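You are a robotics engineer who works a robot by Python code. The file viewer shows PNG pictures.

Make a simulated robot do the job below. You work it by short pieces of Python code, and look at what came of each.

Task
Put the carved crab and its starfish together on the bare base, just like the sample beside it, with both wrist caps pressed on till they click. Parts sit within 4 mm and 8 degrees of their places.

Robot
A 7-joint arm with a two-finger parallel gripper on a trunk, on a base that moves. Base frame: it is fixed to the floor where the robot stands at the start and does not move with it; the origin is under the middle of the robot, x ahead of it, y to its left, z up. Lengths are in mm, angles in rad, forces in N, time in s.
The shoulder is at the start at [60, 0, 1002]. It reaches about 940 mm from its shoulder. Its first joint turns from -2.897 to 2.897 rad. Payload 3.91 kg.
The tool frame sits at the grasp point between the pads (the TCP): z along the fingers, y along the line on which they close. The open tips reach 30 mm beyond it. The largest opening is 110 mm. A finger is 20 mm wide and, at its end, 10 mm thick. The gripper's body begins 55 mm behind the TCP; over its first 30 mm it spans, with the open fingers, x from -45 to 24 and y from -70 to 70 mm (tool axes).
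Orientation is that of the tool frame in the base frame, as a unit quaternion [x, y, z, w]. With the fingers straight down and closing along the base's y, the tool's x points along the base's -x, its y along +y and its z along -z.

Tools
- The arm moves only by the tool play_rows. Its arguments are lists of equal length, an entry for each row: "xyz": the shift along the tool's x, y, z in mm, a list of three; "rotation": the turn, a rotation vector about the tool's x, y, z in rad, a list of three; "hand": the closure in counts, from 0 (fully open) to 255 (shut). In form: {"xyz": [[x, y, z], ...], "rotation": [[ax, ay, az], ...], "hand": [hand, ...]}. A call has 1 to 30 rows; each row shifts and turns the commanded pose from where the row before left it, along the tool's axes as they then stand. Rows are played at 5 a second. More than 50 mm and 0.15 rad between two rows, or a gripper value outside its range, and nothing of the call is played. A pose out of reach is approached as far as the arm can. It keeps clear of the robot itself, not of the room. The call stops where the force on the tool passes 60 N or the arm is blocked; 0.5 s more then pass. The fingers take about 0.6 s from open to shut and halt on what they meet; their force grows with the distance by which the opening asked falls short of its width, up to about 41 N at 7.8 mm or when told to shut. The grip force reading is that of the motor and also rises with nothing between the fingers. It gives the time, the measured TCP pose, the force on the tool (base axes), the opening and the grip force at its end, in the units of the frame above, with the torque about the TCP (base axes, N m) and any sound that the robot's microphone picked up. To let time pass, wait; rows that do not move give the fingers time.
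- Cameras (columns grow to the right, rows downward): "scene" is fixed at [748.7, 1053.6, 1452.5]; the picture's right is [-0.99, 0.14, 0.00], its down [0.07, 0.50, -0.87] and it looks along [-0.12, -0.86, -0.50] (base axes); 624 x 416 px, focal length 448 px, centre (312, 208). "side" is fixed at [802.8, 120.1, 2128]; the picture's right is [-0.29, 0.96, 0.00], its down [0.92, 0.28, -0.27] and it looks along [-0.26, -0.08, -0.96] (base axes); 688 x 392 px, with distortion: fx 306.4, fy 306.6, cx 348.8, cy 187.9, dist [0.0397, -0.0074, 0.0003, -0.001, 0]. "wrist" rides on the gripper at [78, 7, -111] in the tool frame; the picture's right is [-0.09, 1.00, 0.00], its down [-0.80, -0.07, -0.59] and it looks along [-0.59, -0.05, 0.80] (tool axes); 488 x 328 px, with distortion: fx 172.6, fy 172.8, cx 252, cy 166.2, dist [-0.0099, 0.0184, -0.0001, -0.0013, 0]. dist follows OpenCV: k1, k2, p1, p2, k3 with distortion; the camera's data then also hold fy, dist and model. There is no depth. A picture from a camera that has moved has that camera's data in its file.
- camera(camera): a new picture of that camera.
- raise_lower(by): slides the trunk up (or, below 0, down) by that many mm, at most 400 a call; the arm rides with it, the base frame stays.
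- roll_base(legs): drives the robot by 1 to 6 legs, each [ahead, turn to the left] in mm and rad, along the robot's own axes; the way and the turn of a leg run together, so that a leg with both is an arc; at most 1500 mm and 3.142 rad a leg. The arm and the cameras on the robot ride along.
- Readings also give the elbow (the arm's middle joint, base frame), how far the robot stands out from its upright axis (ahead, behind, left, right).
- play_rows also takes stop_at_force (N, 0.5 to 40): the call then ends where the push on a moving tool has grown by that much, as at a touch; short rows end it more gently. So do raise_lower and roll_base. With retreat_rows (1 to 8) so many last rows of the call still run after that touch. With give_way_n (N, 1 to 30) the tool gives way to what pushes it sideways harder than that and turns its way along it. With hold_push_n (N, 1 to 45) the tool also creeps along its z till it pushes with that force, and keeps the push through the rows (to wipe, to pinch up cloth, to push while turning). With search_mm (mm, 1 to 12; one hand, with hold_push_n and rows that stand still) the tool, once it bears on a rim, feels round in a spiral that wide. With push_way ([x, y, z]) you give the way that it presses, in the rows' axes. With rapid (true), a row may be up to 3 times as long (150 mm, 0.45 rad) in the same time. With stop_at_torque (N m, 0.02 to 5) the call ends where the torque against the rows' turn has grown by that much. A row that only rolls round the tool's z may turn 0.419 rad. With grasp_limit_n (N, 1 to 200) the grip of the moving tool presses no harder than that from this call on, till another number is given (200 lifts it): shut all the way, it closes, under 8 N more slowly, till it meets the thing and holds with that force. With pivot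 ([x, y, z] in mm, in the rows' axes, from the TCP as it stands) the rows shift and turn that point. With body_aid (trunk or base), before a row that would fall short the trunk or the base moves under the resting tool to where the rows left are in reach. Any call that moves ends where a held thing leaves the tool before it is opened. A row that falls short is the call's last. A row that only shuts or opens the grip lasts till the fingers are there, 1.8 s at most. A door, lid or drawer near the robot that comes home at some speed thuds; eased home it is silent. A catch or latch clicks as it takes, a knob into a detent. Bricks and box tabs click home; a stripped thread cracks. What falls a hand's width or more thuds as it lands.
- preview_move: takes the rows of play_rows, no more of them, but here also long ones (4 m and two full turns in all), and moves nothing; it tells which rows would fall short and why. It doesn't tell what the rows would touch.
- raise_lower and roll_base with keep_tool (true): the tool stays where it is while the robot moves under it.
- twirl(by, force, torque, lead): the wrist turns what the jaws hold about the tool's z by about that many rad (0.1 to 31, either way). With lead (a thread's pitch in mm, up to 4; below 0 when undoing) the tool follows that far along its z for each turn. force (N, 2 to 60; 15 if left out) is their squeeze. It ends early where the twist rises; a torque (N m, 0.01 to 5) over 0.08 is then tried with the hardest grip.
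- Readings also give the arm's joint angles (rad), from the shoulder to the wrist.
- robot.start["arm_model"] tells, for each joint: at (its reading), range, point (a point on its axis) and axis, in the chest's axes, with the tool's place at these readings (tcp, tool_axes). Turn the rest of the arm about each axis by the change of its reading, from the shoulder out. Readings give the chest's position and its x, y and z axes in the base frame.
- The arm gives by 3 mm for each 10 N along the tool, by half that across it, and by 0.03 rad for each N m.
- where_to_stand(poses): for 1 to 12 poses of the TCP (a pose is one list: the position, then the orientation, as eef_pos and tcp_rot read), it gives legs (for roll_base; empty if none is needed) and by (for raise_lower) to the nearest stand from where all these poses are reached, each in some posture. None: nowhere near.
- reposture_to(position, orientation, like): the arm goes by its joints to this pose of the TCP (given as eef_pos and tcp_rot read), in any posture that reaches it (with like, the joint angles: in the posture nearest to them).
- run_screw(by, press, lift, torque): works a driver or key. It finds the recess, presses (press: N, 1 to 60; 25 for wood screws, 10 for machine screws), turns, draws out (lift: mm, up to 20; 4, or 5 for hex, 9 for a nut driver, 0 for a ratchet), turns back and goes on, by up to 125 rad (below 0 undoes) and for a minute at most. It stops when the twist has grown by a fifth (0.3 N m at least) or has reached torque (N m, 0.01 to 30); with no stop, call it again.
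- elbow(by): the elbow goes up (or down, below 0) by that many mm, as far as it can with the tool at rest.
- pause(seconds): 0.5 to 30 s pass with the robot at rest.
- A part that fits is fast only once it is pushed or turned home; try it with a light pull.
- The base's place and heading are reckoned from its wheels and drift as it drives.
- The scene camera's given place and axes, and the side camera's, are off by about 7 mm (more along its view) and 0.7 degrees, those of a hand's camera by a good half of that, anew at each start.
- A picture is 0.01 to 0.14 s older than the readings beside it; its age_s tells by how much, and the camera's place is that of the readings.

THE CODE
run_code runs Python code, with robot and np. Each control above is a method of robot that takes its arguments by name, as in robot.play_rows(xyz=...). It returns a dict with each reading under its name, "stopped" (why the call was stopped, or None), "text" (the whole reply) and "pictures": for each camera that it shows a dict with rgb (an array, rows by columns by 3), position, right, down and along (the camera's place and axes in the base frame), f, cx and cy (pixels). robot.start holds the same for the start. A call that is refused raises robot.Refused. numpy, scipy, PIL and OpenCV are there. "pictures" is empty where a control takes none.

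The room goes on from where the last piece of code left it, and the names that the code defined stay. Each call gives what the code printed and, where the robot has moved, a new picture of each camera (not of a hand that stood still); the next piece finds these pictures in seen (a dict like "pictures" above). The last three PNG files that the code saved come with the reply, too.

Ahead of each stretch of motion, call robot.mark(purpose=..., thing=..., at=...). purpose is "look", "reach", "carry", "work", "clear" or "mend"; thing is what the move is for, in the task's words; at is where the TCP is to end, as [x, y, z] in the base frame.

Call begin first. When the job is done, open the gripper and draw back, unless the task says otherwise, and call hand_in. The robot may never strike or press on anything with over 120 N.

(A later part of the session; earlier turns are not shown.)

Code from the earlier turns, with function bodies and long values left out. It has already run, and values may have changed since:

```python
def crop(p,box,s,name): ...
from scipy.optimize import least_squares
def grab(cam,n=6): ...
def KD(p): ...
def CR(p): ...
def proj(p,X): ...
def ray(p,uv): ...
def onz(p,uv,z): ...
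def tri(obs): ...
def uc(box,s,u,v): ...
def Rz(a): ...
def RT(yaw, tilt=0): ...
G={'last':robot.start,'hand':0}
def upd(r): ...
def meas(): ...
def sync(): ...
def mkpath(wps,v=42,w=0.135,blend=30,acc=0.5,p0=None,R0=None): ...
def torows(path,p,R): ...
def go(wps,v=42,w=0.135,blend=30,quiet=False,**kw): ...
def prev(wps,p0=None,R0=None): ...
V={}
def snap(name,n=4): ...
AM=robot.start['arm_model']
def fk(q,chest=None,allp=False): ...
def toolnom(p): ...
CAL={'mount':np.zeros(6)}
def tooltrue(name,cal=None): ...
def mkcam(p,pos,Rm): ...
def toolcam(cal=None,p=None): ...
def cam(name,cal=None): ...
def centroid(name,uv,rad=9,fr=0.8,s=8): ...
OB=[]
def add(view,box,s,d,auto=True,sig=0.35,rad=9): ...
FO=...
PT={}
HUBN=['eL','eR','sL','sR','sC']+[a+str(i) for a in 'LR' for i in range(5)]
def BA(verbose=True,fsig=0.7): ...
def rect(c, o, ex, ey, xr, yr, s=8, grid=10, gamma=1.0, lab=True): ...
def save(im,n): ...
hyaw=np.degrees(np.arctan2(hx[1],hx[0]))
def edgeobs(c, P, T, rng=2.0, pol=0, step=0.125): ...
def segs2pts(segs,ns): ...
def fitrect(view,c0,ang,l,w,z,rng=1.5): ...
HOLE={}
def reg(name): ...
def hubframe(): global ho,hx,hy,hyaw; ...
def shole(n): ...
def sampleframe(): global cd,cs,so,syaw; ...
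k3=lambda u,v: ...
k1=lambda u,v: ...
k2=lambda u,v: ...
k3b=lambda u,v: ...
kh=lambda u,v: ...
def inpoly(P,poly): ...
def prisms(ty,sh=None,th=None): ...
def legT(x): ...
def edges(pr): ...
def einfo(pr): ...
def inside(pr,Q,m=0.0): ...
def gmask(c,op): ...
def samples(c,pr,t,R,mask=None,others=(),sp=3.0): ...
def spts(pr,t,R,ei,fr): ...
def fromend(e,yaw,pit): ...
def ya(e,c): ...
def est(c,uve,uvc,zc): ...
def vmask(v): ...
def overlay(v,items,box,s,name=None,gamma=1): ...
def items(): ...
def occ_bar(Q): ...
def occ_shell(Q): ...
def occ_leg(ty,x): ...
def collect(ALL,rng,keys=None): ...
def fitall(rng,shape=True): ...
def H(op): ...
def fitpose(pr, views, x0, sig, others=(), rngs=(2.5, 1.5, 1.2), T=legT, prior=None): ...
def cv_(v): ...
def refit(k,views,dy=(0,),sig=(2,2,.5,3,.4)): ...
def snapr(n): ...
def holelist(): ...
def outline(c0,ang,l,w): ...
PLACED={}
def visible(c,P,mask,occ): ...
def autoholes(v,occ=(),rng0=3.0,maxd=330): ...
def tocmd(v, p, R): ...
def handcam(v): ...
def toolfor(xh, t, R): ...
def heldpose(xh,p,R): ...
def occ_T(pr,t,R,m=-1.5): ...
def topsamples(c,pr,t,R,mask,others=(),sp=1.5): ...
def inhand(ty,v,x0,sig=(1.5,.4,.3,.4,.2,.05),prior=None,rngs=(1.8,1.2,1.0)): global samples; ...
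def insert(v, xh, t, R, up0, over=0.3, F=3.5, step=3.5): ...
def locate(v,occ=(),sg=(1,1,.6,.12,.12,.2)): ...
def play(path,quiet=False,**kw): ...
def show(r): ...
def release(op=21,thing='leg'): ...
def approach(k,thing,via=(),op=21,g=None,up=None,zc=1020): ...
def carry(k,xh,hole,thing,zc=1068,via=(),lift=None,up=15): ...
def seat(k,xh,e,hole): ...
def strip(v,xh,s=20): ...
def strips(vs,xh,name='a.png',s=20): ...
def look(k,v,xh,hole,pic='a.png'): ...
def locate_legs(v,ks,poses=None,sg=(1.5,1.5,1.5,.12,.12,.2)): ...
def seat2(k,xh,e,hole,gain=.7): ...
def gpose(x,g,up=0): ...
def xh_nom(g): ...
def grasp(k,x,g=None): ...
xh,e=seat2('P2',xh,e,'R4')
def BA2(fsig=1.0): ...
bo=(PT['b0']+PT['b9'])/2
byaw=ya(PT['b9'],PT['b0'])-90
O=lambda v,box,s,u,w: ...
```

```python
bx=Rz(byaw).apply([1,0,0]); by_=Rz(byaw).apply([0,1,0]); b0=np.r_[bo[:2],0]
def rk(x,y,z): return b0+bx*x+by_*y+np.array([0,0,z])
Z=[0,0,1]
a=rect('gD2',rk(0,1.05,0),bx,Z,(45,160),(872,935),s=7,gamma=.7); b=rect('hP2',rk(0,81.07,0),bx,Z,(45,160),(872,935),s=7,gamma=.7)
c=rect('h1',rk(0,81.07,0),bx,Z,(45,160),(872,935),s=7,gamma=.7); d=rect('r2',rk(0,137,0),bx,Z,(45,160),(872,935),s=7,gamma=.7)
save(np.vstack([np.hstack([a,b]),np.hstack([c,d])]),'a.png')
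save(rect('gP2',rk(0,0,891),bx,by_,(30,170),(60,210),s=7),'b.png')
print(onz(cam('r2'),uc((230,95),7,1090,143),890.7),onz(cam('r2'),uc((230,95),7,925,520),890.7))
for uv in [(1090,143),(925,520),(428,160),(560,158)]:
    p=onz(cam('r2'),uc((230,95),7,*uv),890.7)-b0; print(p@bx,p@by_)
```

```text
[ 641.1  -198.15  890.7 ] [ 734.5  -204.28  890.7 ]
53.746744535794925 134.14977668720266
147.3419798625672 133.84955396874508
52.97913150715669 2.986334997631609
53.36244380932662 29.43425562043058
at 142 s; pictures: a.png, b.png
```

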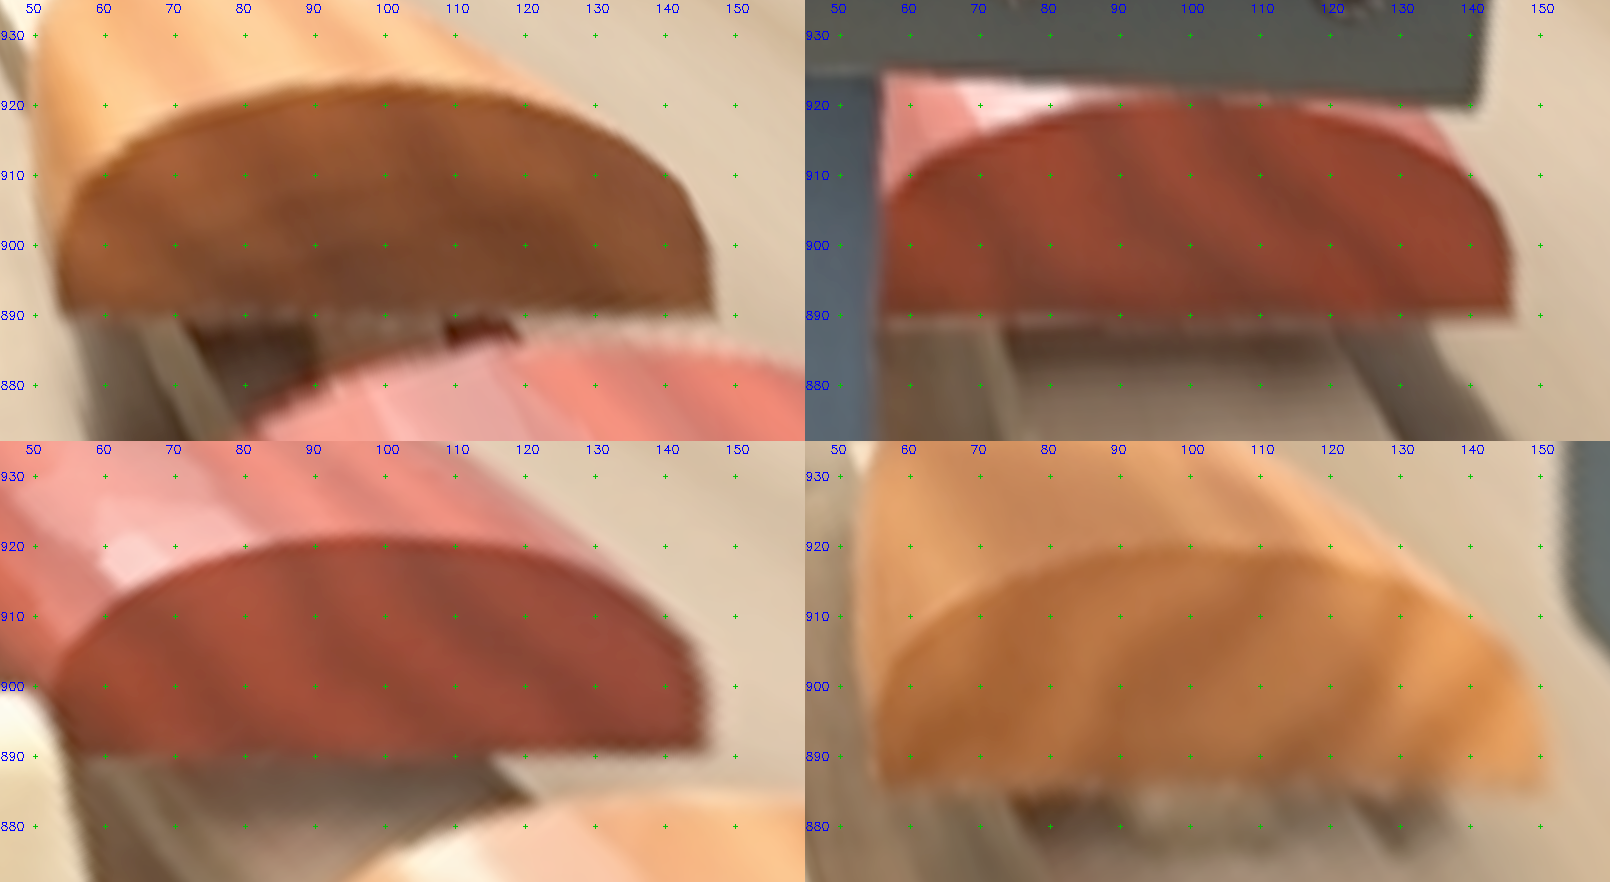

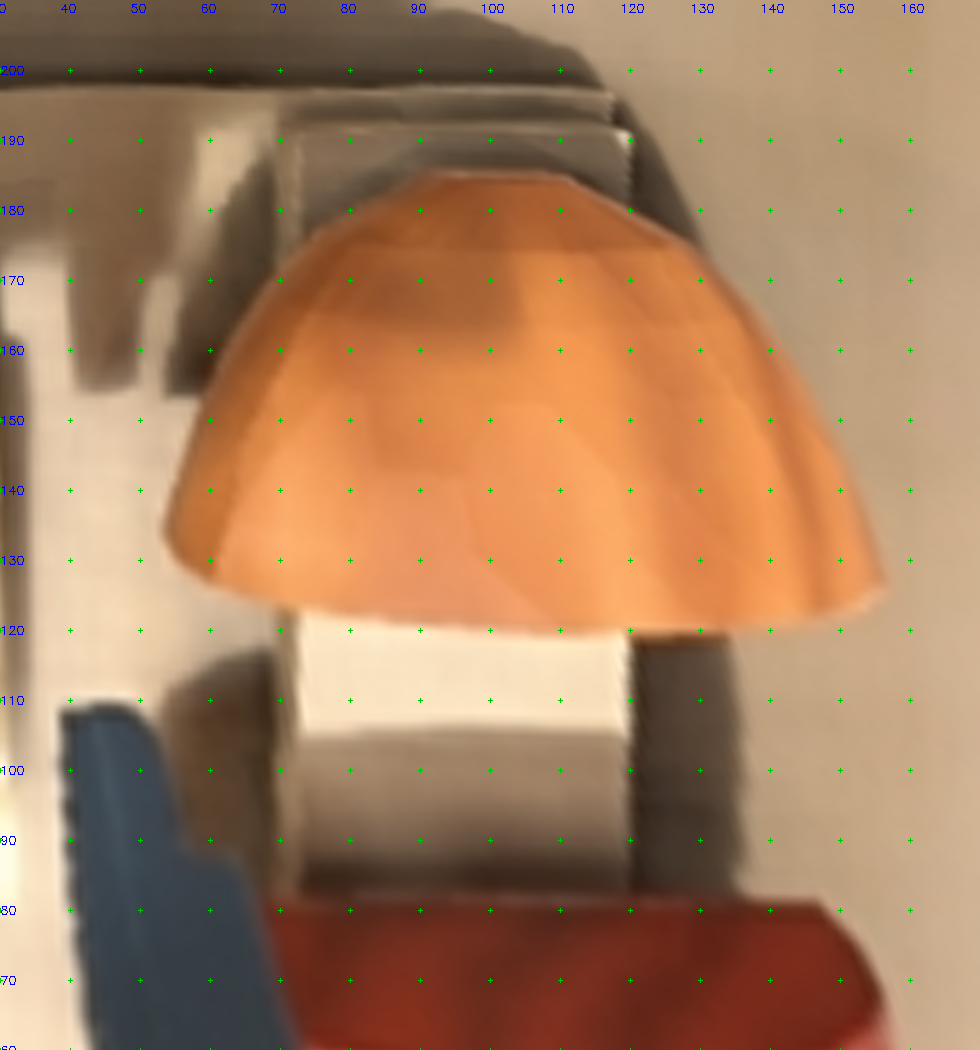

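```python
def sph_out(c,X,r,n=28):
    v=X-c['position']; D=np.linalg.norm(v); v=v/D; a=np.cross(v,[0.3,0.2,1]); a/=np.linalg.norm(a); b=np.cross(v,a); th=np.linspace(0,2*np.pi,n,endpoint=False)
    rr=r*np.sqrt(1-(r/D)**2); d=np.cos(th)[:,None]*a+np.sin(th)[:,None]*b
    return X-v*r*r/D+rr*d,-np.sin(th)[:,None]*a+np.cos(th)[:,None]*b
def cyl_out(c,A_,B_,r,n=10):
    ax=(B_-A_)/np.linalg.norm(B_-A_); s=np.cross(ax,c['position']-A_); s/=np.linalg.norm(s); f=np.linspace(0,1,n)[:,None]
    return np.vstack([A_+f*(B_-A_)+s*r,A_+f*(B_-A_)-s*r]),np.vstack([np.tile(ax,(n,1)),np.tile(-ax,(n,1))])
def fitgen(fn,views,x0,sig,rngs=(3,2,1.3,1.2),occ=(),prior=None,gmin=6):
    x=np.array(x0,float); xp=x.copy() if prior is None else np.array(prior,float); sig=np.array(sig,float)
    for rng in rngs:
        D=[]
        for c,m in views:
            P,T=fn(c,x); ok=visible(c,P,m,occ)
            if ok.sum()<3: continue
            uv,n,g=edgeobs(c,P[ok],T[ok],rng=rng); D.append((c,ok,uv,n,np.clip((g-gmin)/30,0,1)))
        s=least_squares(lambda x:np.concatenate([((proj(c,fn(c,x)[0][ok])-uv)*n).sum(1)*w/.35 for c,ok,uv,n,w in D]+[(x-xp)/sig*1.5]),x,loss='soft_l1'); x=s.x
    return x,float(np.median(abs(s.fun[:-len(x)]))*.35)
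def eyeax(x): 
    a=np.array([x[3],x[4],-100.]); return a/np.linalg.norm(a)
def eyefn(c,x,l1=28):
    P,T=sph_out(c,x[:3],x[5]); P2,T2=cyl_out(c,x[:3]+eyeax(x)*11,x[:3]+eyeax(x)*l1,x[6]); return np.vstack([P,P2]),np.vstack([T,T2])
EYE={}
for n,p in [('E2',[672,-444.5,917.5]),('E1',[668.8,-489.4,917.8])]:
    x,e=fitgen(eyefn,[cv_(v) for v in ['gD3','hD3','gD4','gO1','gA1','hP1']],[*p,0,0,6.3,3.5],[2,2,2,8,8,1,1]); EYE[n]=x; print(n,x,e)
ims=[overlay(v,[eyefn(cam(v),x,35)[0] for x in EYE.values()],b,6) for v,b in [('gD3',(320,60,420,170)),('gO1',(40,70,140,180))]]
save(np.hstack(ims),'a.png')
```

```text
E2 [ 672.19 -444.65  916.82    0.28    0.37    6.56    3.74] 0.1584079030327116
E1 [ 669.16 -489.56  916.99    1.43    0.61    6.54    3.75] 0.2223629996267675
at 142 s; pictures: a.png
```

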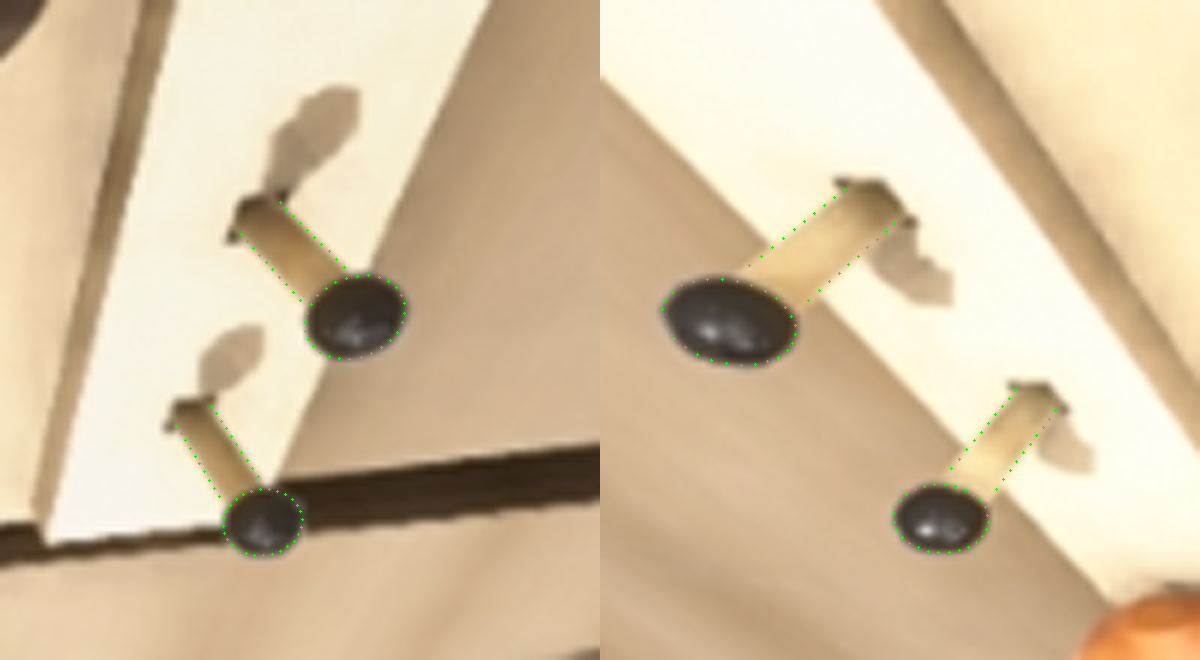

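```python
RE=RT(byaw-90,12)
def eyegrasp(X,up=0): return X[:3]-RE.apply([0,0,22+up]),RE
gp,gR=eyegrasp(EYE['E2'],24)
txt=prev([(G['p']+[0,0,65],G['R']),([680,-150,1030],RT(-35,0)),eyegrasp(EYE['E2'],55),(gp,gR),eyegrasp(EYE['E2']),(eyegrasp(EYE['E1'])[0]+[0,0,40],RE)]); print(txt)
if txt.startswith('every'):
    release(21,'pale leg')
    robot.mark(purpose='reach',thing='eye',at=eyegrasp(EYE['E2'])[0].tolist())
    go([(G['p']+[6,2,65],G['R'],H(21)),([680,-150,1030],RT(-35,0),H(23)),(*eyegrasp(EYE['E2'],55),H(24)),(gp,gR,H(24))],blend=[18,60,25])
    v=snapr('gE2'); x,e=fitgen(eyefn,[cv_(v)],EYE['E2'],[2,2,.3,1,1,.05,.05]); print(EYE['E2'],x,e)
    overlay(v,[eyefn(cam(v),x,35)[0]],(200,60,310,180),8,'a.png')
    print(G['last']['joint angles'],G['last']['elbow'])
```

```text
would fall short: row 3, 4, 5, 6 (row 3: joint 1 at its end (1 is at the shoulder); short by 138.0 mm and 0.524 rad; another posture of the arm reaches the last pose; with body_aid the robot looks for a place from which the rows are in reach)
at 142 s; pictures: scene, wrist, side
```

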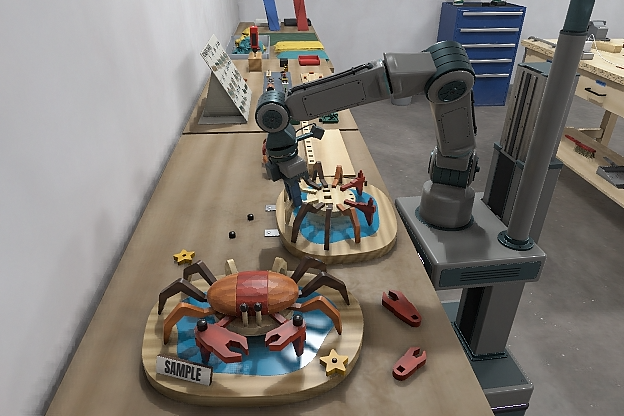

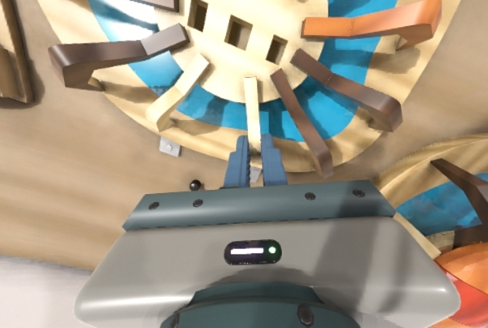

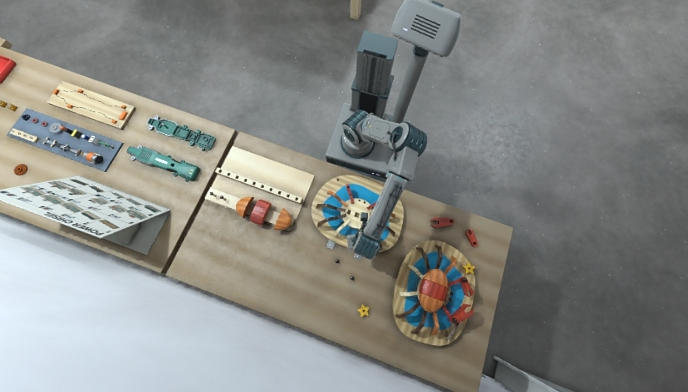

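```python
LO,HI=np.array(AM['range']).T
def ik(p,R,q0,wt=0.02):
    q0=np.clip(np.array(q0,float),LO+1e-3,HI-1e-3)
    def f(q):
        P,Q=fk(q); return np.r_[(P-p)/5,(Q*R.inv()).as_rotvec()*60,(q-q0)*wt*10]
    s=least_squares(f,q0,bounds=(LO,HI)); return s.x,np.linalg.norm(s.fun[:6])
qn=np.array(G['last']['joint angles'])
pa=G['p']+[6,2,110]; qa,_=ik(pa,G['R'],qn); print(qa)
pb=np.array([665,-390,1050.])
for like in ([0.75,.6,0,1.2,0,1.2,.9],[1.0,.6,.5,1.2,-.3,1.2,.9],[0.5,.6,-.4,1.2,.2,1.2,.9]):
    qb,e=ik(pb,RE,like); print(qb,e)
    for f in np.linspace(0,1,9):
        P,Q,pts=fk(qa+f*(qb-qa),allp=True); print('  ',P.round(),Q.apply([0,0,1]).round(2),pts[3].round())
```

```text
[ 2.13 -0.57  2.    1.35  0.41  1.72 -0.47]
[ 0.64  0.49 -0.05  1.21 -0.15  1.32  0.99] 0.000219012869311326
   [ 680.  140. 1072.] [-0.19 -0.08 -0.98] [ 368.  168. 1254.]
   [ 666.   99. 1162.] [ 0.03 -0.1  -0.99] [ 319.  143. 1284.]
   [ 647.   37. 1232.] [ 0.2  -0.08 -0.98] [ 281.  103. 1306.]
   [ 632.  -43. 1271.] [ 0.31 -0.06 -0.95] [ 259.   54. 1319.]
   [ 627. -132. 1275.] [ 0.36 -0.05 -0.93] [ 255.    1. 1323.]
   [ 632. -218. 1244.] [ 0.35 -0.05 -0.94] [ 270.  -49. 1318.]
   [ 644. -292. 1188.] [ 0.27 -0.07 -0.96] [ 300.  -90. 1305.]
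   [ 656. -349. 1118.] [ 0.15 -0.12 -0.98] [ 343. -117. 1285.]
   [ 665. -390. 1050.] [-0.01 -0.21 -0.98] [ 393. -127. 1260.]
[ 0.92  0.52  0.41  1.21 -0.39  1.36  1.14] 0.0003031750891498774
   [ 680.  140. 1072.] [-0.19 -0.08 -0.98] [ 368.  168. 1254.]
   [ 667.   98. 1154.] [ 0.   -0.11 -0.99] [ 324.  140. 1283.]
   [ 651.   38. 1219.] [ 0.16 -0.12 -0.98] [ 288.  101. 1305.]
   [ 636.  -37. 1259.] [ 0.26 -0.12 -0.96] [ 266.   52. 1318.]
   [ 629. -122. 1267.] [ 0.3  -0.11 -0.95] [ 258.   -1. 1323.]
   [ 631. -206. 1245.] [ 0.3  -0.12 -0.95] [ 267.  -53. 1318.]
   [ 641. -282. 1196.] [ 0.24 -0.13 -0.96] [ 289. -100. 1305.]
   [ 653. -344. 1128.] [ 0.13 -0.16 -0.98] [ 324. -138. 1284.]
   [ 665. -390. 1050.] [-0.01 -0.21 -0.98] [ 368. -163. 1256.]
[ 0.41  0.52 -0.42  1.21  0.05  1.31  0.86] 0.0001493672267392425
   [ 680.  140. 1072.] [-0.19 -0.08 -0.98] [ 368.  168. 1254.]
   [ 664.   99. 1170.] [ 0.05 -0.08 -1.  ] [ 314.  143. 1285.]
   [ 642.   33. 1244.] [ 0.24 -0.04 -0.97] [ 273.  101. 1308.]
   [ 627.  -54. 1281.] [ 0.36  0.   -0.93] [ 253.   48. 1320.]
   [ 624. -148. 1277.] [ 0.4   0.03 -0.91] [ 254.   -7. 1323.]
   [ 633. -235. 1236.] [ 0.38  0.03 -0.92] [ 276.  -56. 1317.]
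   [ 647. -305. 1172.] [ 0.3  -0.   -0.96] [ 314.  -90. 1302.]
   [ 658. -356. 1103.] [ 0.16 -0.08 -0.98] [ 364. -106. 1281.]
   [ 665. -390. 1050.] [-0.01 -0.21 -0.98] [ 418. -100. 1255.]
at 142 s; pictures: none, as the robot has not moved
```

```python
def repost(p,R,like):
    r=upd(robot.reposture_to(position=[float(a) for a in p],orientation=[float(a) for a in R.as_quat()],like=[float(a) for a in like]))
    G['p'],G['R']=np.array(p,float),R; show(r)
    if r['stopped']: sync()
    return r
release(21,'pale leg')
go([(G['p']+[8,3,70],G['R'],H(24))])
robot.mark(purpose='reach',thing='eye',at=eyegrasp(EYE['E2'])[0].tolist())
pb=eyegrasp(EYE['E2'],85)[0]; qb,e=ik(pb,RE,[1.05,.6,.5,1.2,-.4,1.2,1.1]); print(pb,qb,e)
repost(pb,RE,qb)
print(G['last']['joint angles'],G['last']['elbow'])
gp,gR=eyegrasp(EYE['E2'],24)
go([(gp,gR,H(24))],v=30)
v=snapr('gE2'); x,e=fitgen(eyefn,[cv_(v)],EYE['E2'],[2,2,.3,1,1,.05,.05]); print(EYE['E2'],x,e)
overlay(v,[eyefn(cam(v),x,35)[0]],(200,60,310,180),8,'a.png');
```

```text
t 143.9 pos [ 681.1  142.8 1031.6] err [-0.85  1.39 -0.3 ] rerr [ 0.1   0.05 -0.2 ] F [0.0, 0.2, 0.3] T [-0.02, 0.03, 0.05] open 23.3 gf 0.1 stop None
[ 673.57 -422.45 1021.48] [ 0.96  0.62  0.47  1.15 -0.46  1.34  1.13] 0.00030043981681561574
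t 147.3 pos [ 673.7 -421.8 1020.9] err [ 0.13  0.65 -0.58] rerr [-0.02 -0.05 -0.01] F [0.3, 0.0, 0.4] T [-0.01, 0.01, -0.01] open 23.3 gf 0.0 stop None
[0.937, 0.611, 0.429, 1.145, -0.435, 1.339, 1.122] [379.9, -189.0, 1232.4]
t 148.6 pos [ 672.4 -434.   961. ] err [-0.38  1.1  -0.82] rerr [-0.01  0.11 -0.03] F [-0.4, 0.3, -0.5] T [0.03, -0.03, 0.01] open 23.3 gf 0.1 stop None
[ 672.19 -444.65  916.82    0.28    0.37    6.56    3.74] [ 672.24 -444.47  916.81    0.3     0.36    6.56    3.74] 0.11001243914984192
at 149 s; pictures: scene, wrist, side, a.png
```

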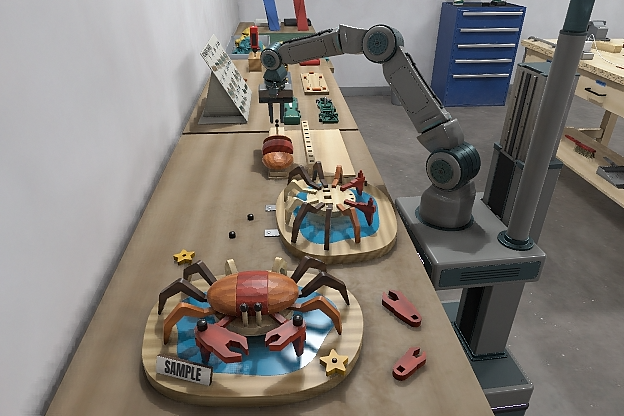

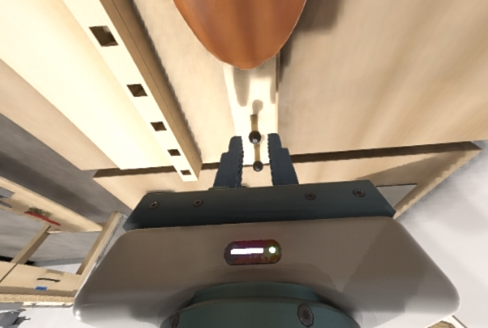

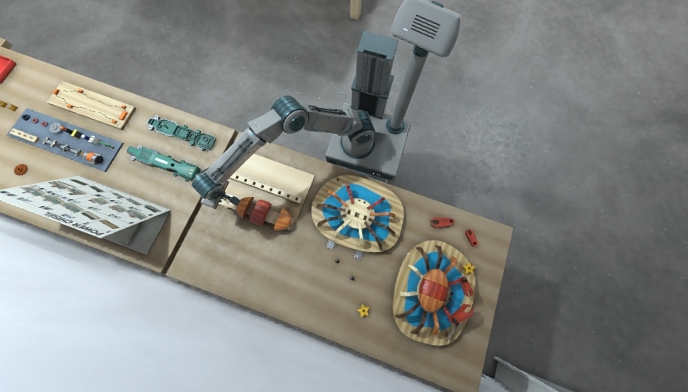

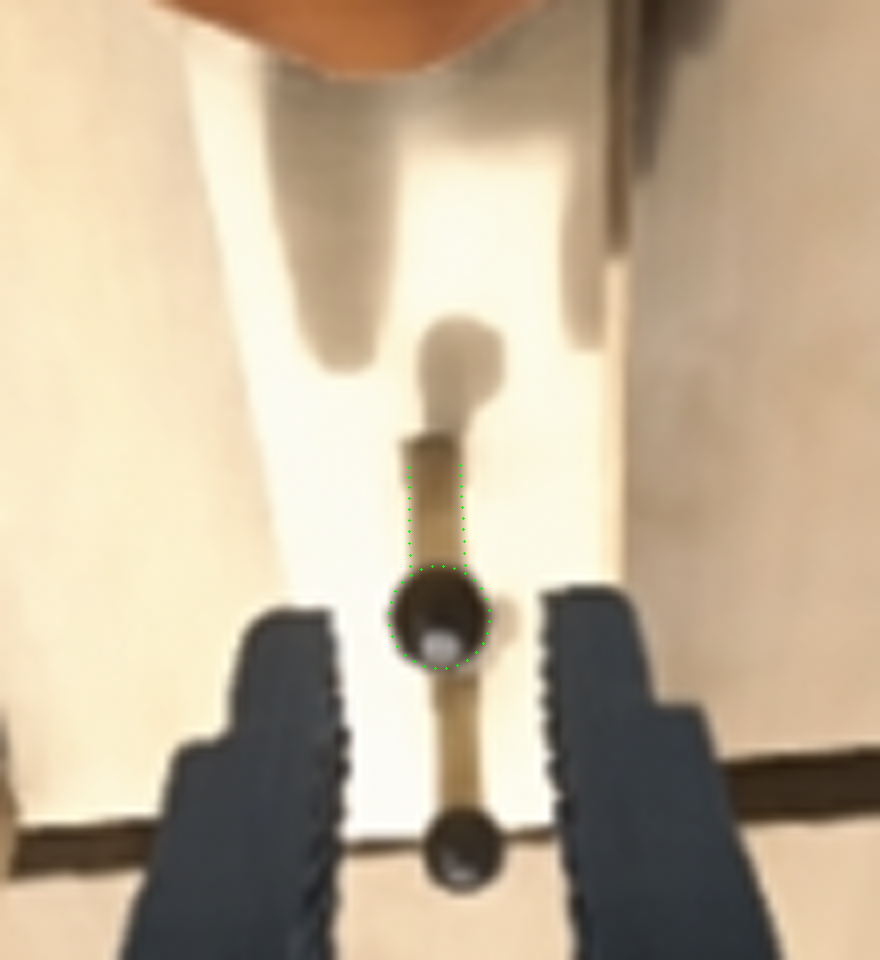

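```python
cp,cR=tocmd('gE2',*eyegrasp(x))
play(mkpath([(cp,cR)],v=18)+[(cp,cR,255)])
snapr('hE2')
RH=RT(hyaw-90,12)
def eyeplace(hole,h): return PT[hole]+[0,0,38.7+h]-RH.apply([0,0,22])
robot.mark(purpose='carry',thing='eye',at=eyeplace('eL',0).tolist())
p=G['p'].copy(); tp_=eyeplace('eL',22)-[-.3,0,.7]
print(prev([(p+[0,0,45],G['R']),([640,-330,1030],RH),(np.r_[tp_[:2],1050],RH),(tp_,RH)]))
go([(p+[0,0,22],G['R']),(p+[0,0,55],G['R']),([630,-300,1035],RH),(np.r_[tp_[:2],1052],RH),(tp_,RH)],blend=[0,25,60,25],v=[12,30,42,42,22])
v=snapr('iE2'); locate(v)
print(G['last']['joint angles'],G['last']['elbow'])
save(np.hstack([overlay(u,[outline(*h)[0] for h in holelist().values()] if u[0]=='i' else [],(215,70,295,170),10) for u in ['hE2','iE2']]),'a.png')
```

```text
t 150.1 pos [ 672.9 -439.7  938.6] err [0.57 0.93 0.17] rerr [-0.05 -0.   -0.08] F [0.2, -1.0, -0.1] T [-0.03, 0.01, -0.02] open 11.7 gf 40.6 stop None
every row is in reach
t 154.5 pos [ 526.4   94.  1001.4] err [-0.62 -0.35 -0.78] rerr [-0.02 -0.05 -0.02] F [-0.4, -0.6, 0.2] T [0.0, 0.04, 0.01] open 11.6 gf 40.3 stop None
iE2 ['sL', 'sR', 'sC', 'eR'] [ 0.5  -0.25  0.06 -0.01 -0.01  0.04] rms 0.03
[0.599, -0.148, 0.934, 2.114, -0.082, 1.199, 1.99] [211.6, 44.1, 1320.6]
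at 154 s; pictures: scene, wrist, side, a.png
```

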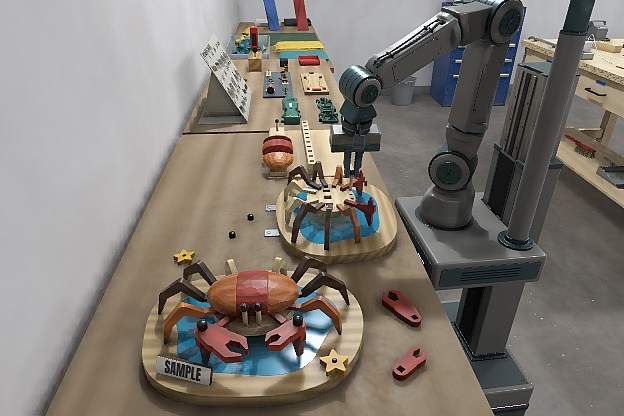

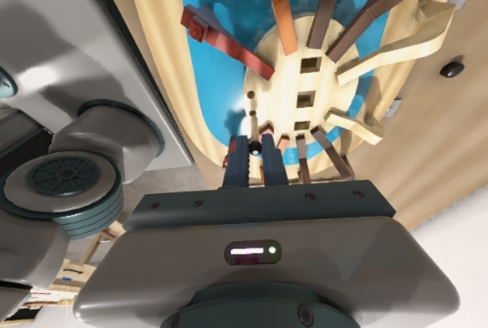

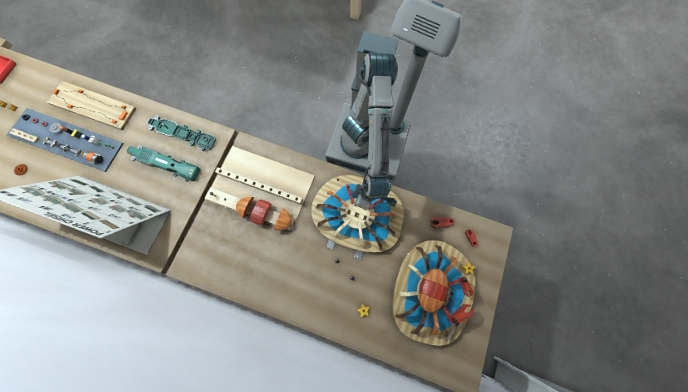

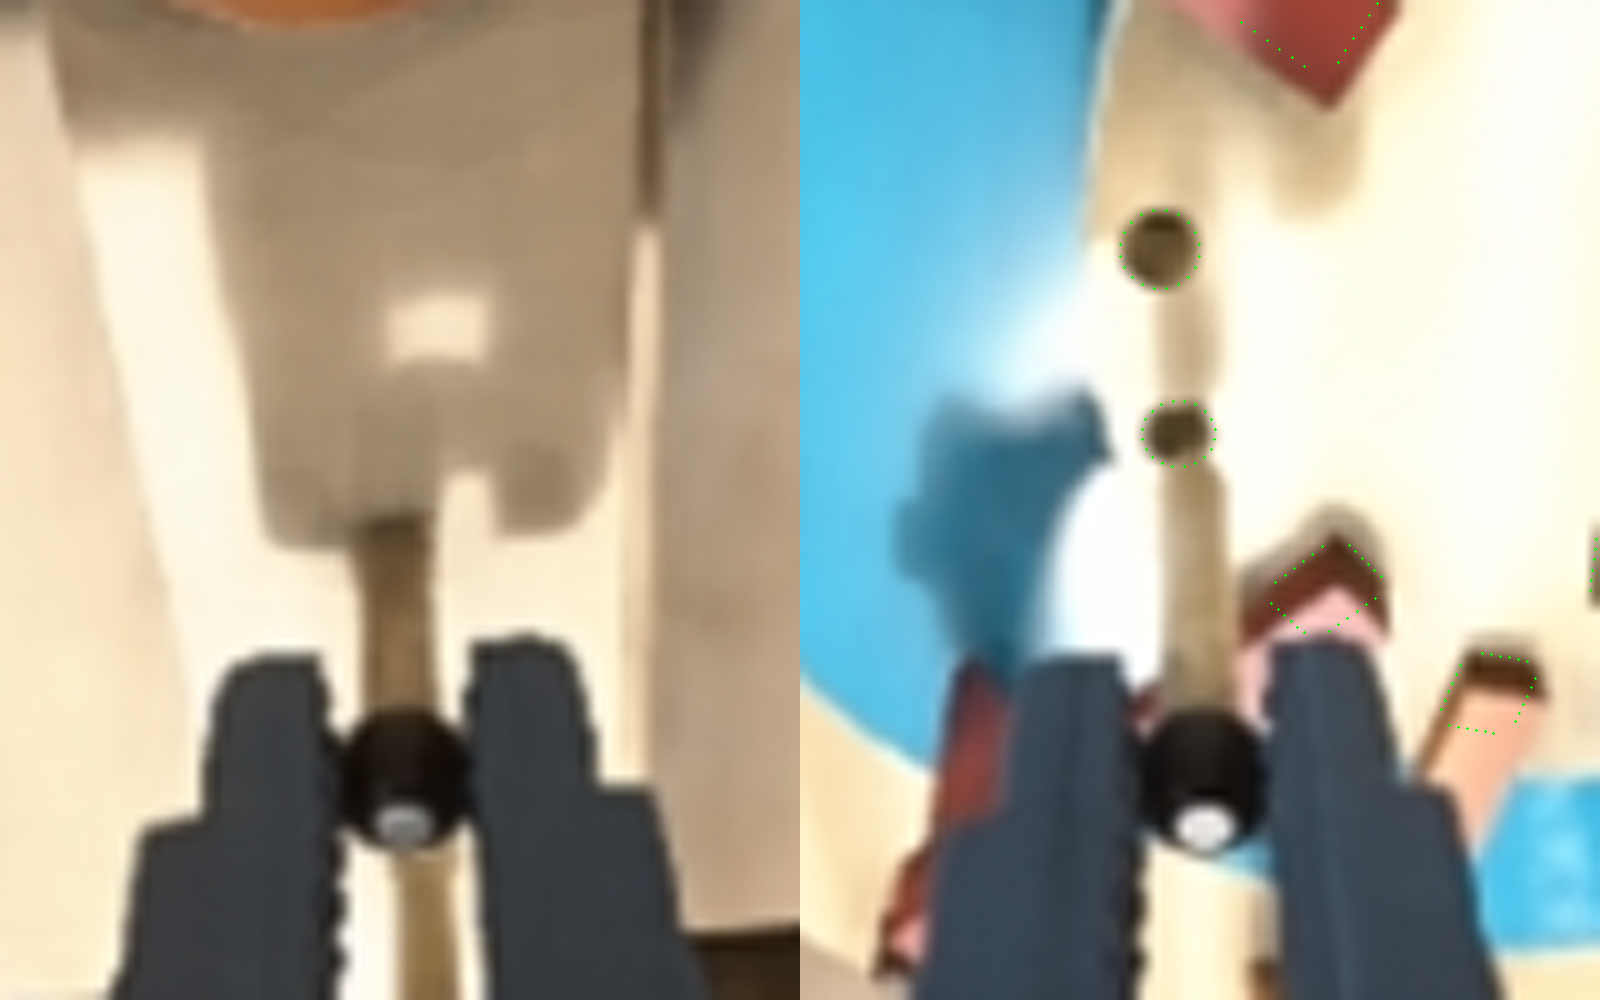

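```python
def eyein(v,hole,L=50):
    t,R=tooltrue(v); b=t+R.apply([0,0,22])
    x,e=fitgen(lambda c,x:eyefn(c,x,44),[cv_(v)],[*b,0,0,6.55,3.7],[1,1.5,.3,3,.3,.05,.15],rngs=(2,1.3,1.2))
    tip=x[:3]+eyeax(x)*L; print('ball-nominal',x[:3]-b,'lean',x[3:5],x[5:],round(e,2),'tip rel hole',tip-PT[hole],'true-cmd',t-G['p'])
    return x,tip
x,tip=eyein('iE2','eL')
c=cam('iE2')
for L in (46,48,50,52,54):
    print(L,(proj(c,x[:3]+eyeax(x)*L+[0,3.0,0])[0]-[215,70]+.5)*10)
save(overlay('iE2',[eyefn(c,x,50)[0],outline(x[:3]+eyeax(x)*50,0,7.2,0)[0]],(235,100,275,160),18),'a.png')
crop(grab('scene',6),(335,160,375,205),18,'b.png')
```

```text
ball-nominal [0.16 0.35 0.02] lean [ 0.72 -0.  ] [6.57 3.7 ] 0.25 tip rel hole [1.61 0.19 9.84] true-cmd [ 0.77 -0.12 -0.18]
46 [390.64 475.5 ]
48 [390.39 465.32]
50 [390.15 455.28]
52 [389.91 445.37]
54 [389.67 435.61]
at 154 s; pictures: a.png, b.png
```

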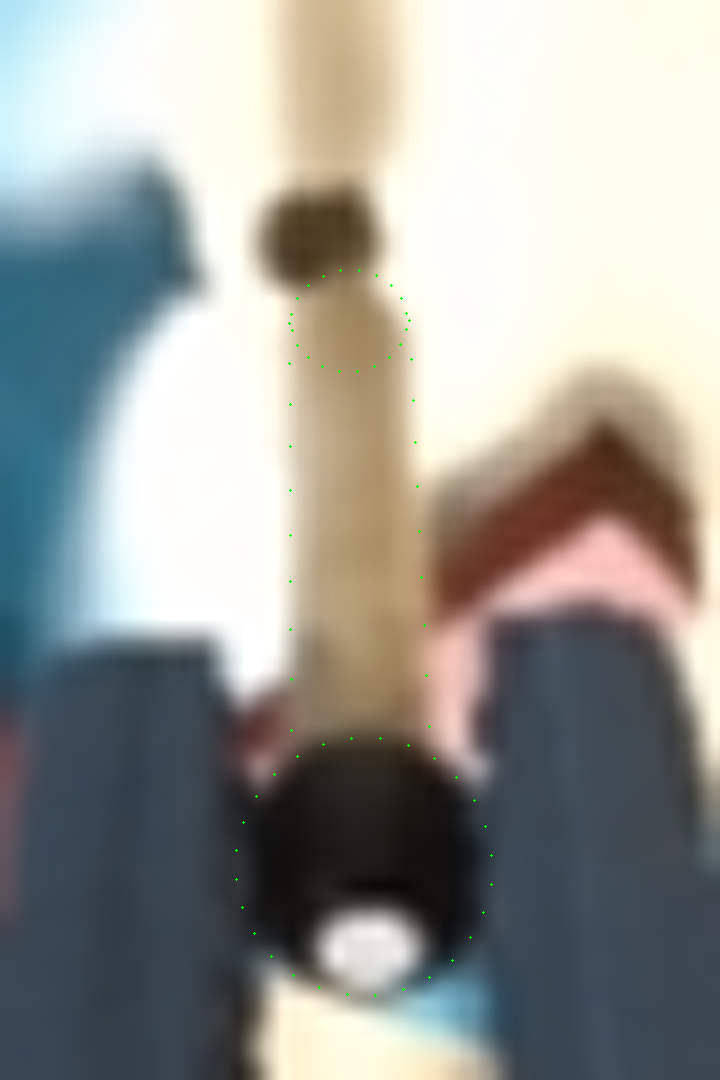

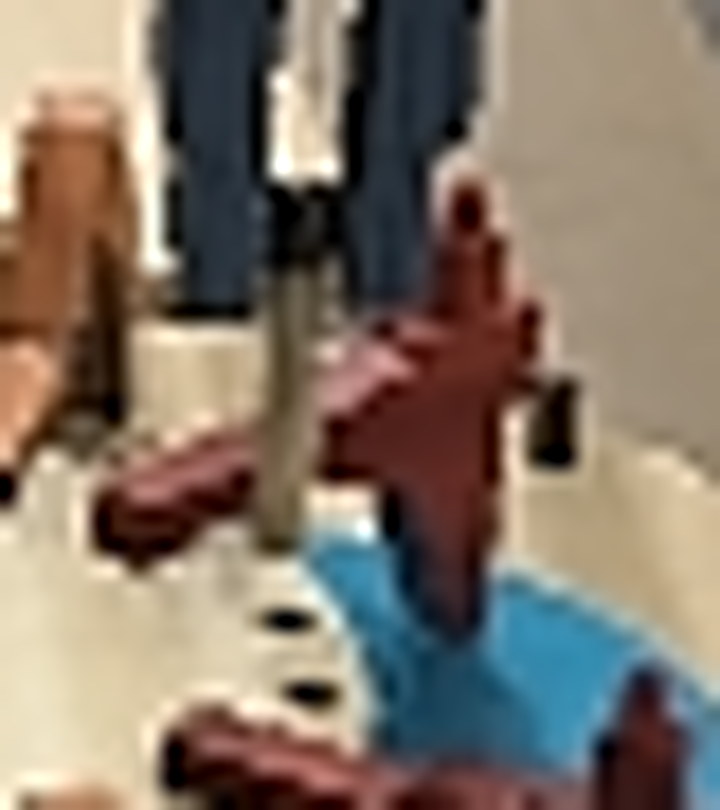

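```python
def down(h,F=4,step=3.2,dxy=(0,0),first=1.0):
    p=G['p']+[dxy[0],dxy[1],-first]; path=[(p,G['R'],G['hand'])]; n=int(np.ceil((h-first)/step))
    for i in range(1,n+1): path.append((p-[0,0,(h-first)*i/n],G['R'],G['hand']))
    return play(path,stop_at_force=F)
d=tip-PT['eL']
go([(G['p']-[d[0]*.85,d[1]*.85,8],G['R'])],v=8,quiet=True)
v=snapr('jE2'); locate(v,[lambda Q:np.linalg.norm(Q[...,:2]-PT['eL'][:2],axis=-1)<5]); x,tip=eyein(v,'eL',49)
d=tip-PT['eL']
if np.linalg.norm(d[:2])<1.3:
    z0=G['p'][2]; down(d[2]+11.8,dxy=-.7*d[:2]); print('went',z0-G['p'][2])
    v=snapr('kE2'); locate(v); t,R=tooltrue(v); print(t+R.apply([0,0,22])-PT['eL'])
    crop(V[v],(215,70,295,170),10,'a.png')
```

```text
jE2 ['sL', 'sR', 'sC', 'eR'] [ 0.41 -0.25 -0.13 -0.01  0.01  0.04] rms 0.06
ball-nominal [ 0.5   0.8  -0.05] lean [-0.33 -0.  ] [6.54 3.7 ] 0.23 tip rel hole [0.12 0.57 3.02] true-cmd [ 0.86 -0.01  0.05]
t 156.9 pos [526.3  93.2 980.5] err [ 0.73 -0.59  1.14] rerr [-0.02 -0.05 -0.02] F [0.1, -0.1, 1.5] T [0.0, -0.02, 0.04] open 11.6 gf 41.1 stop None
went 14.821792318000917
kE2 ['sL', 'sR', 'sC', 'eR'] [ 0.42 -0.31  0.09 -0.03 -0.01  0.04] rms 0.07
[-0.6  -1.04 37.59]
at 157 s; pictures: scene, wrist, side, a.png
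```

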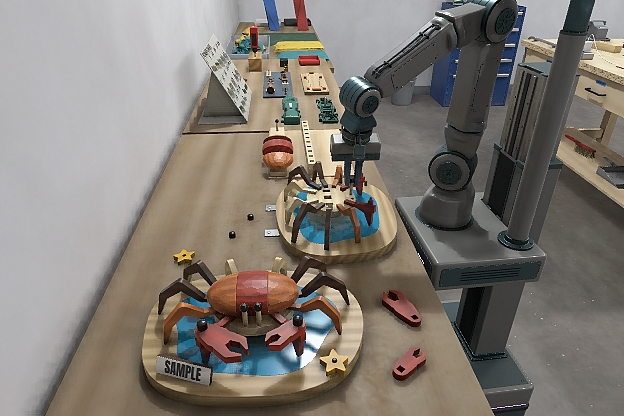

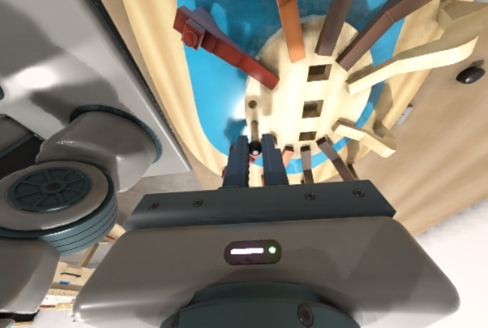

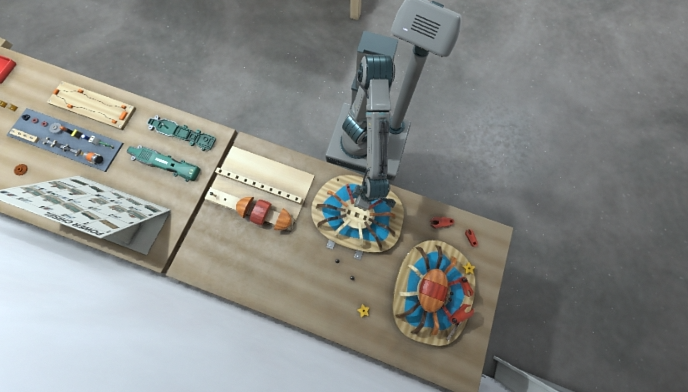

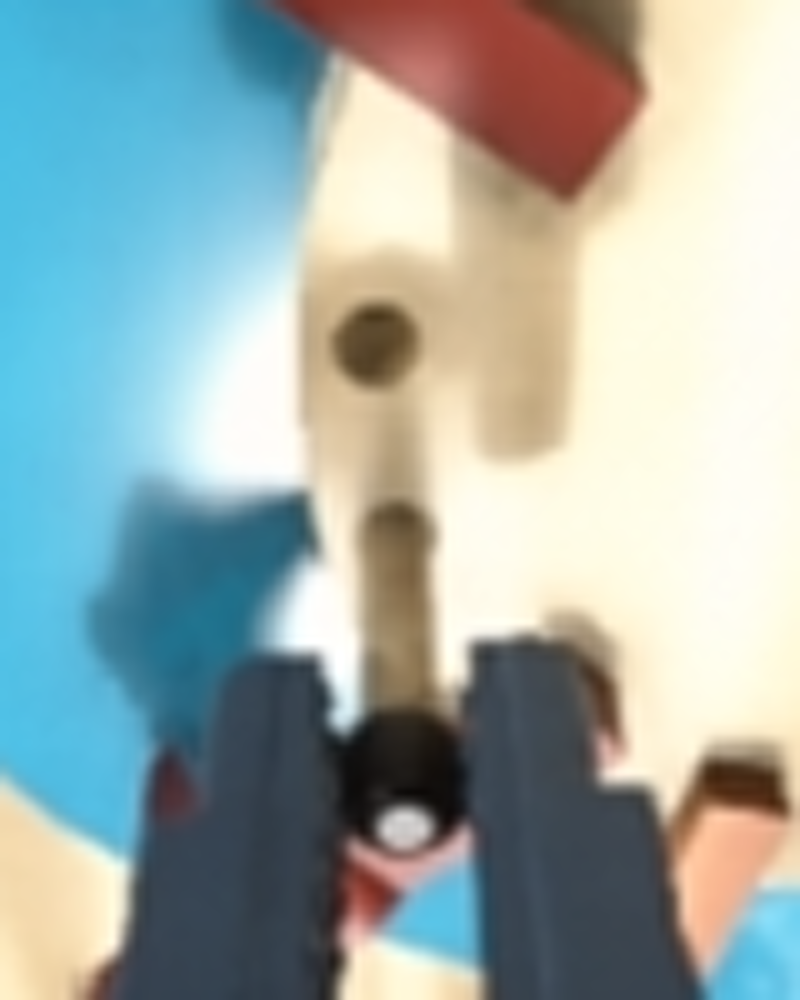

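```python
release(24,'eye')
robot.mark(purpose='reach',thing='eye',at=eyegrasp(EYE['E1'])[0].tolist())
gp,gR=eyegrasp(EYE['E1'],24)
wps=[(G['p']+[0,3,48],G['R'],H(24)),([610,-250,1020],RE,H(24)),(*eyegrasp(EYE['E1'],50),H(24)),(gp,gR,H(24))]
txt=prev(wps); print(txt)
if txt.startswith('every'):
    go(wps,blend=[18,60,20])
    v=snapr('gE1'); x,e=fitgen(eyefn,[cv_(v)],EYE['E1'],[2,2,.3,1,1,.05,.05]); print(EYE['E1'],x,e)
    overlay(v,[eyefn(cam(v),x,35)[0]],(200,60,310,180),8,'a.png')
    print(G['last']['joint angles'],G['last']['elbow'])
```

```text
every row is in reach
t 161.6 pos [ 669.3 -479.8  961.9] err [-0.45  0.22 -0.08] rerr [-0.01  0.11 -0.03] F [-0.1, 0.3, 0.4] T [-0.03, -0.02, -0.03] open 23.4 gf 0.1 stop None
[ 669.16 -489.56  916.99    1.43    0.61    6.54    3.75] [ 669.22 -489.29  916.92    0.24    0.66    6.49    3.74] 0.1546827883077516
[0.965, 0.737, 0.377, 1.087, -0.443, 1.253, 1.054] [394.2, -224.2, 1199.8]
at 162 s; pictures: scene, wrist, side, a.png
```

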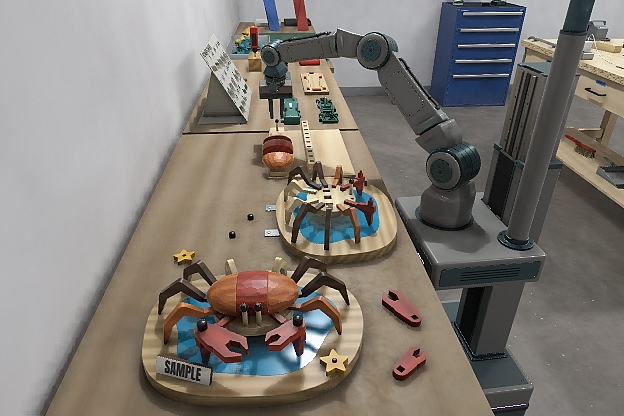

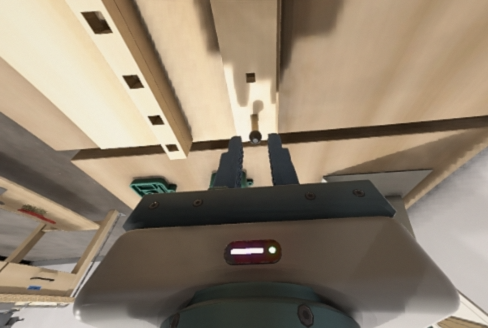

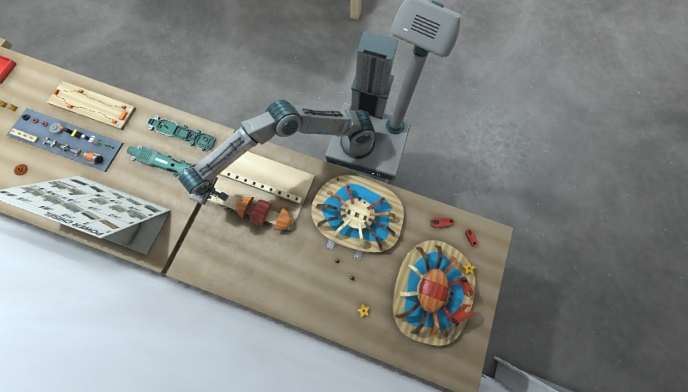

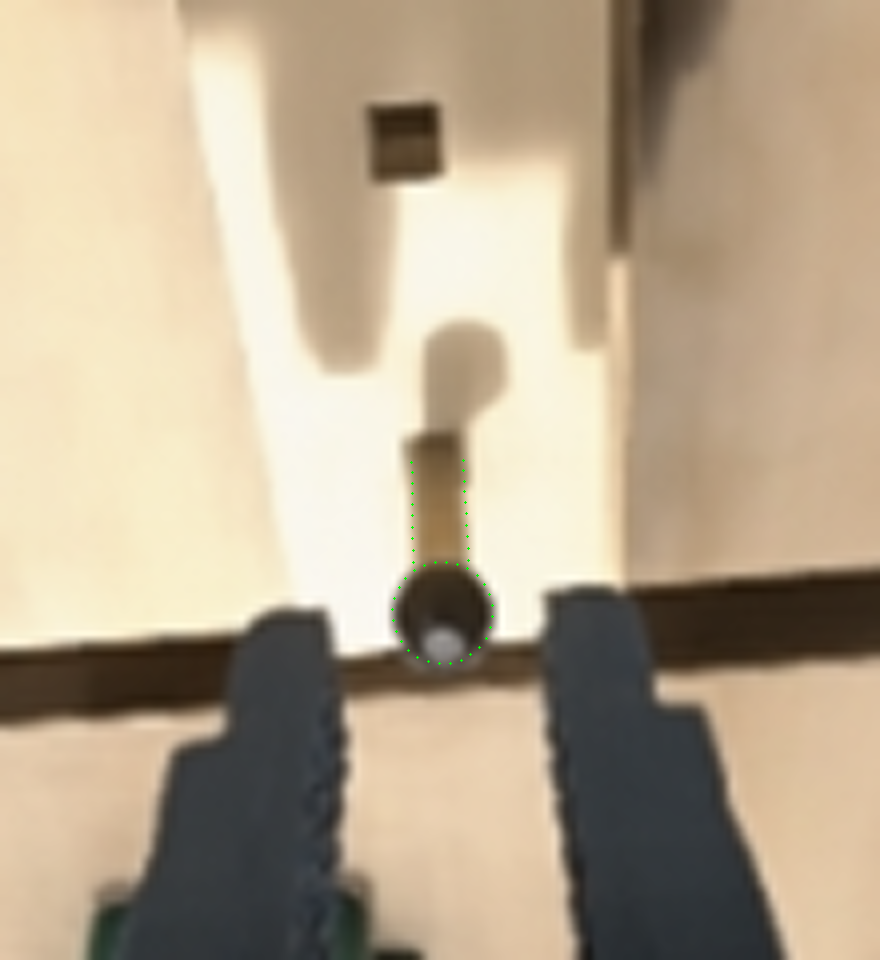

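```python
cp,cR=tocmd('gE1',*eyegrasp(x))
play(mkpath([(cp,cR)],v=18)+[(cp,cR,255)])
snapr('hE1')
robot.mark(purpose='carry',thing='eye',at=eyeplace('eR',0).tolist())
p=G['p'].copy(); tp_=eyeplace('eR',14.5)-[1.0,.4,0.2]
go([(p+[0,0,22],G['R']),(p+[0,0,50],G['R']),([625,-300,1045],RH),(np.r_[tp_[:2],1060],RH),(tp_,RH)],blend=[0,25,60,20],v=[12,30,42,42,22])
v=snapr('iE1'); locate(v,[lambda Q:np.linalg.norm(Q[...,:2]-PT['eR'][:2],axis=-1)<5,lambda Q:np.linalg.norm(Q[...,:2]-PT['eL'][:2],axis=-1)<5])
x,tip=eyein(v,'eR',49); c=cam(v)
overlay(v,[eyefn(c,x,49)[0],outline(x[:3]+eyeax(x)*49,0,7.2,0)[0],outline(PT['eR'],0,8.5,0)[0]],(230,100,280,165),16,'a.png');
```

```text
t 163.0 pos [ 668.7 -484.8  937.5] err [-1.12  0.28 -0.84] rerr [-0.04  0.17 -0.01] F [-0.9, 0.0, 0.7] T [0.05, 0.04, 0.0] open 11.4 gf 40.7 stop None
t 167.9 pos [526.9 115.3 996. ] err [-0.2  -0.56  0.82] rerr [-0.02 -0.05 -0.02] F [-0.4, -1.2, -0.6] T [0.0, -0.03, 0.0] open 11.5 gf 40.8 stop None
iE1 ['sL', 'sR', 'sC'] [ 0.31  0.05 -0.19  0.01  0.    0.04] rms 0.05
ball-nominal [ 0.18 -0.01 -0.04] lean [ 0.98 -0.  ] [6.53 3.72] 0.2 tip rel hole [-0.12 -0.34  4.1 ] true-cmd [0.21 0.08 0.13]
at 168 s; pictures: scene, wrist, side, a.png
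```

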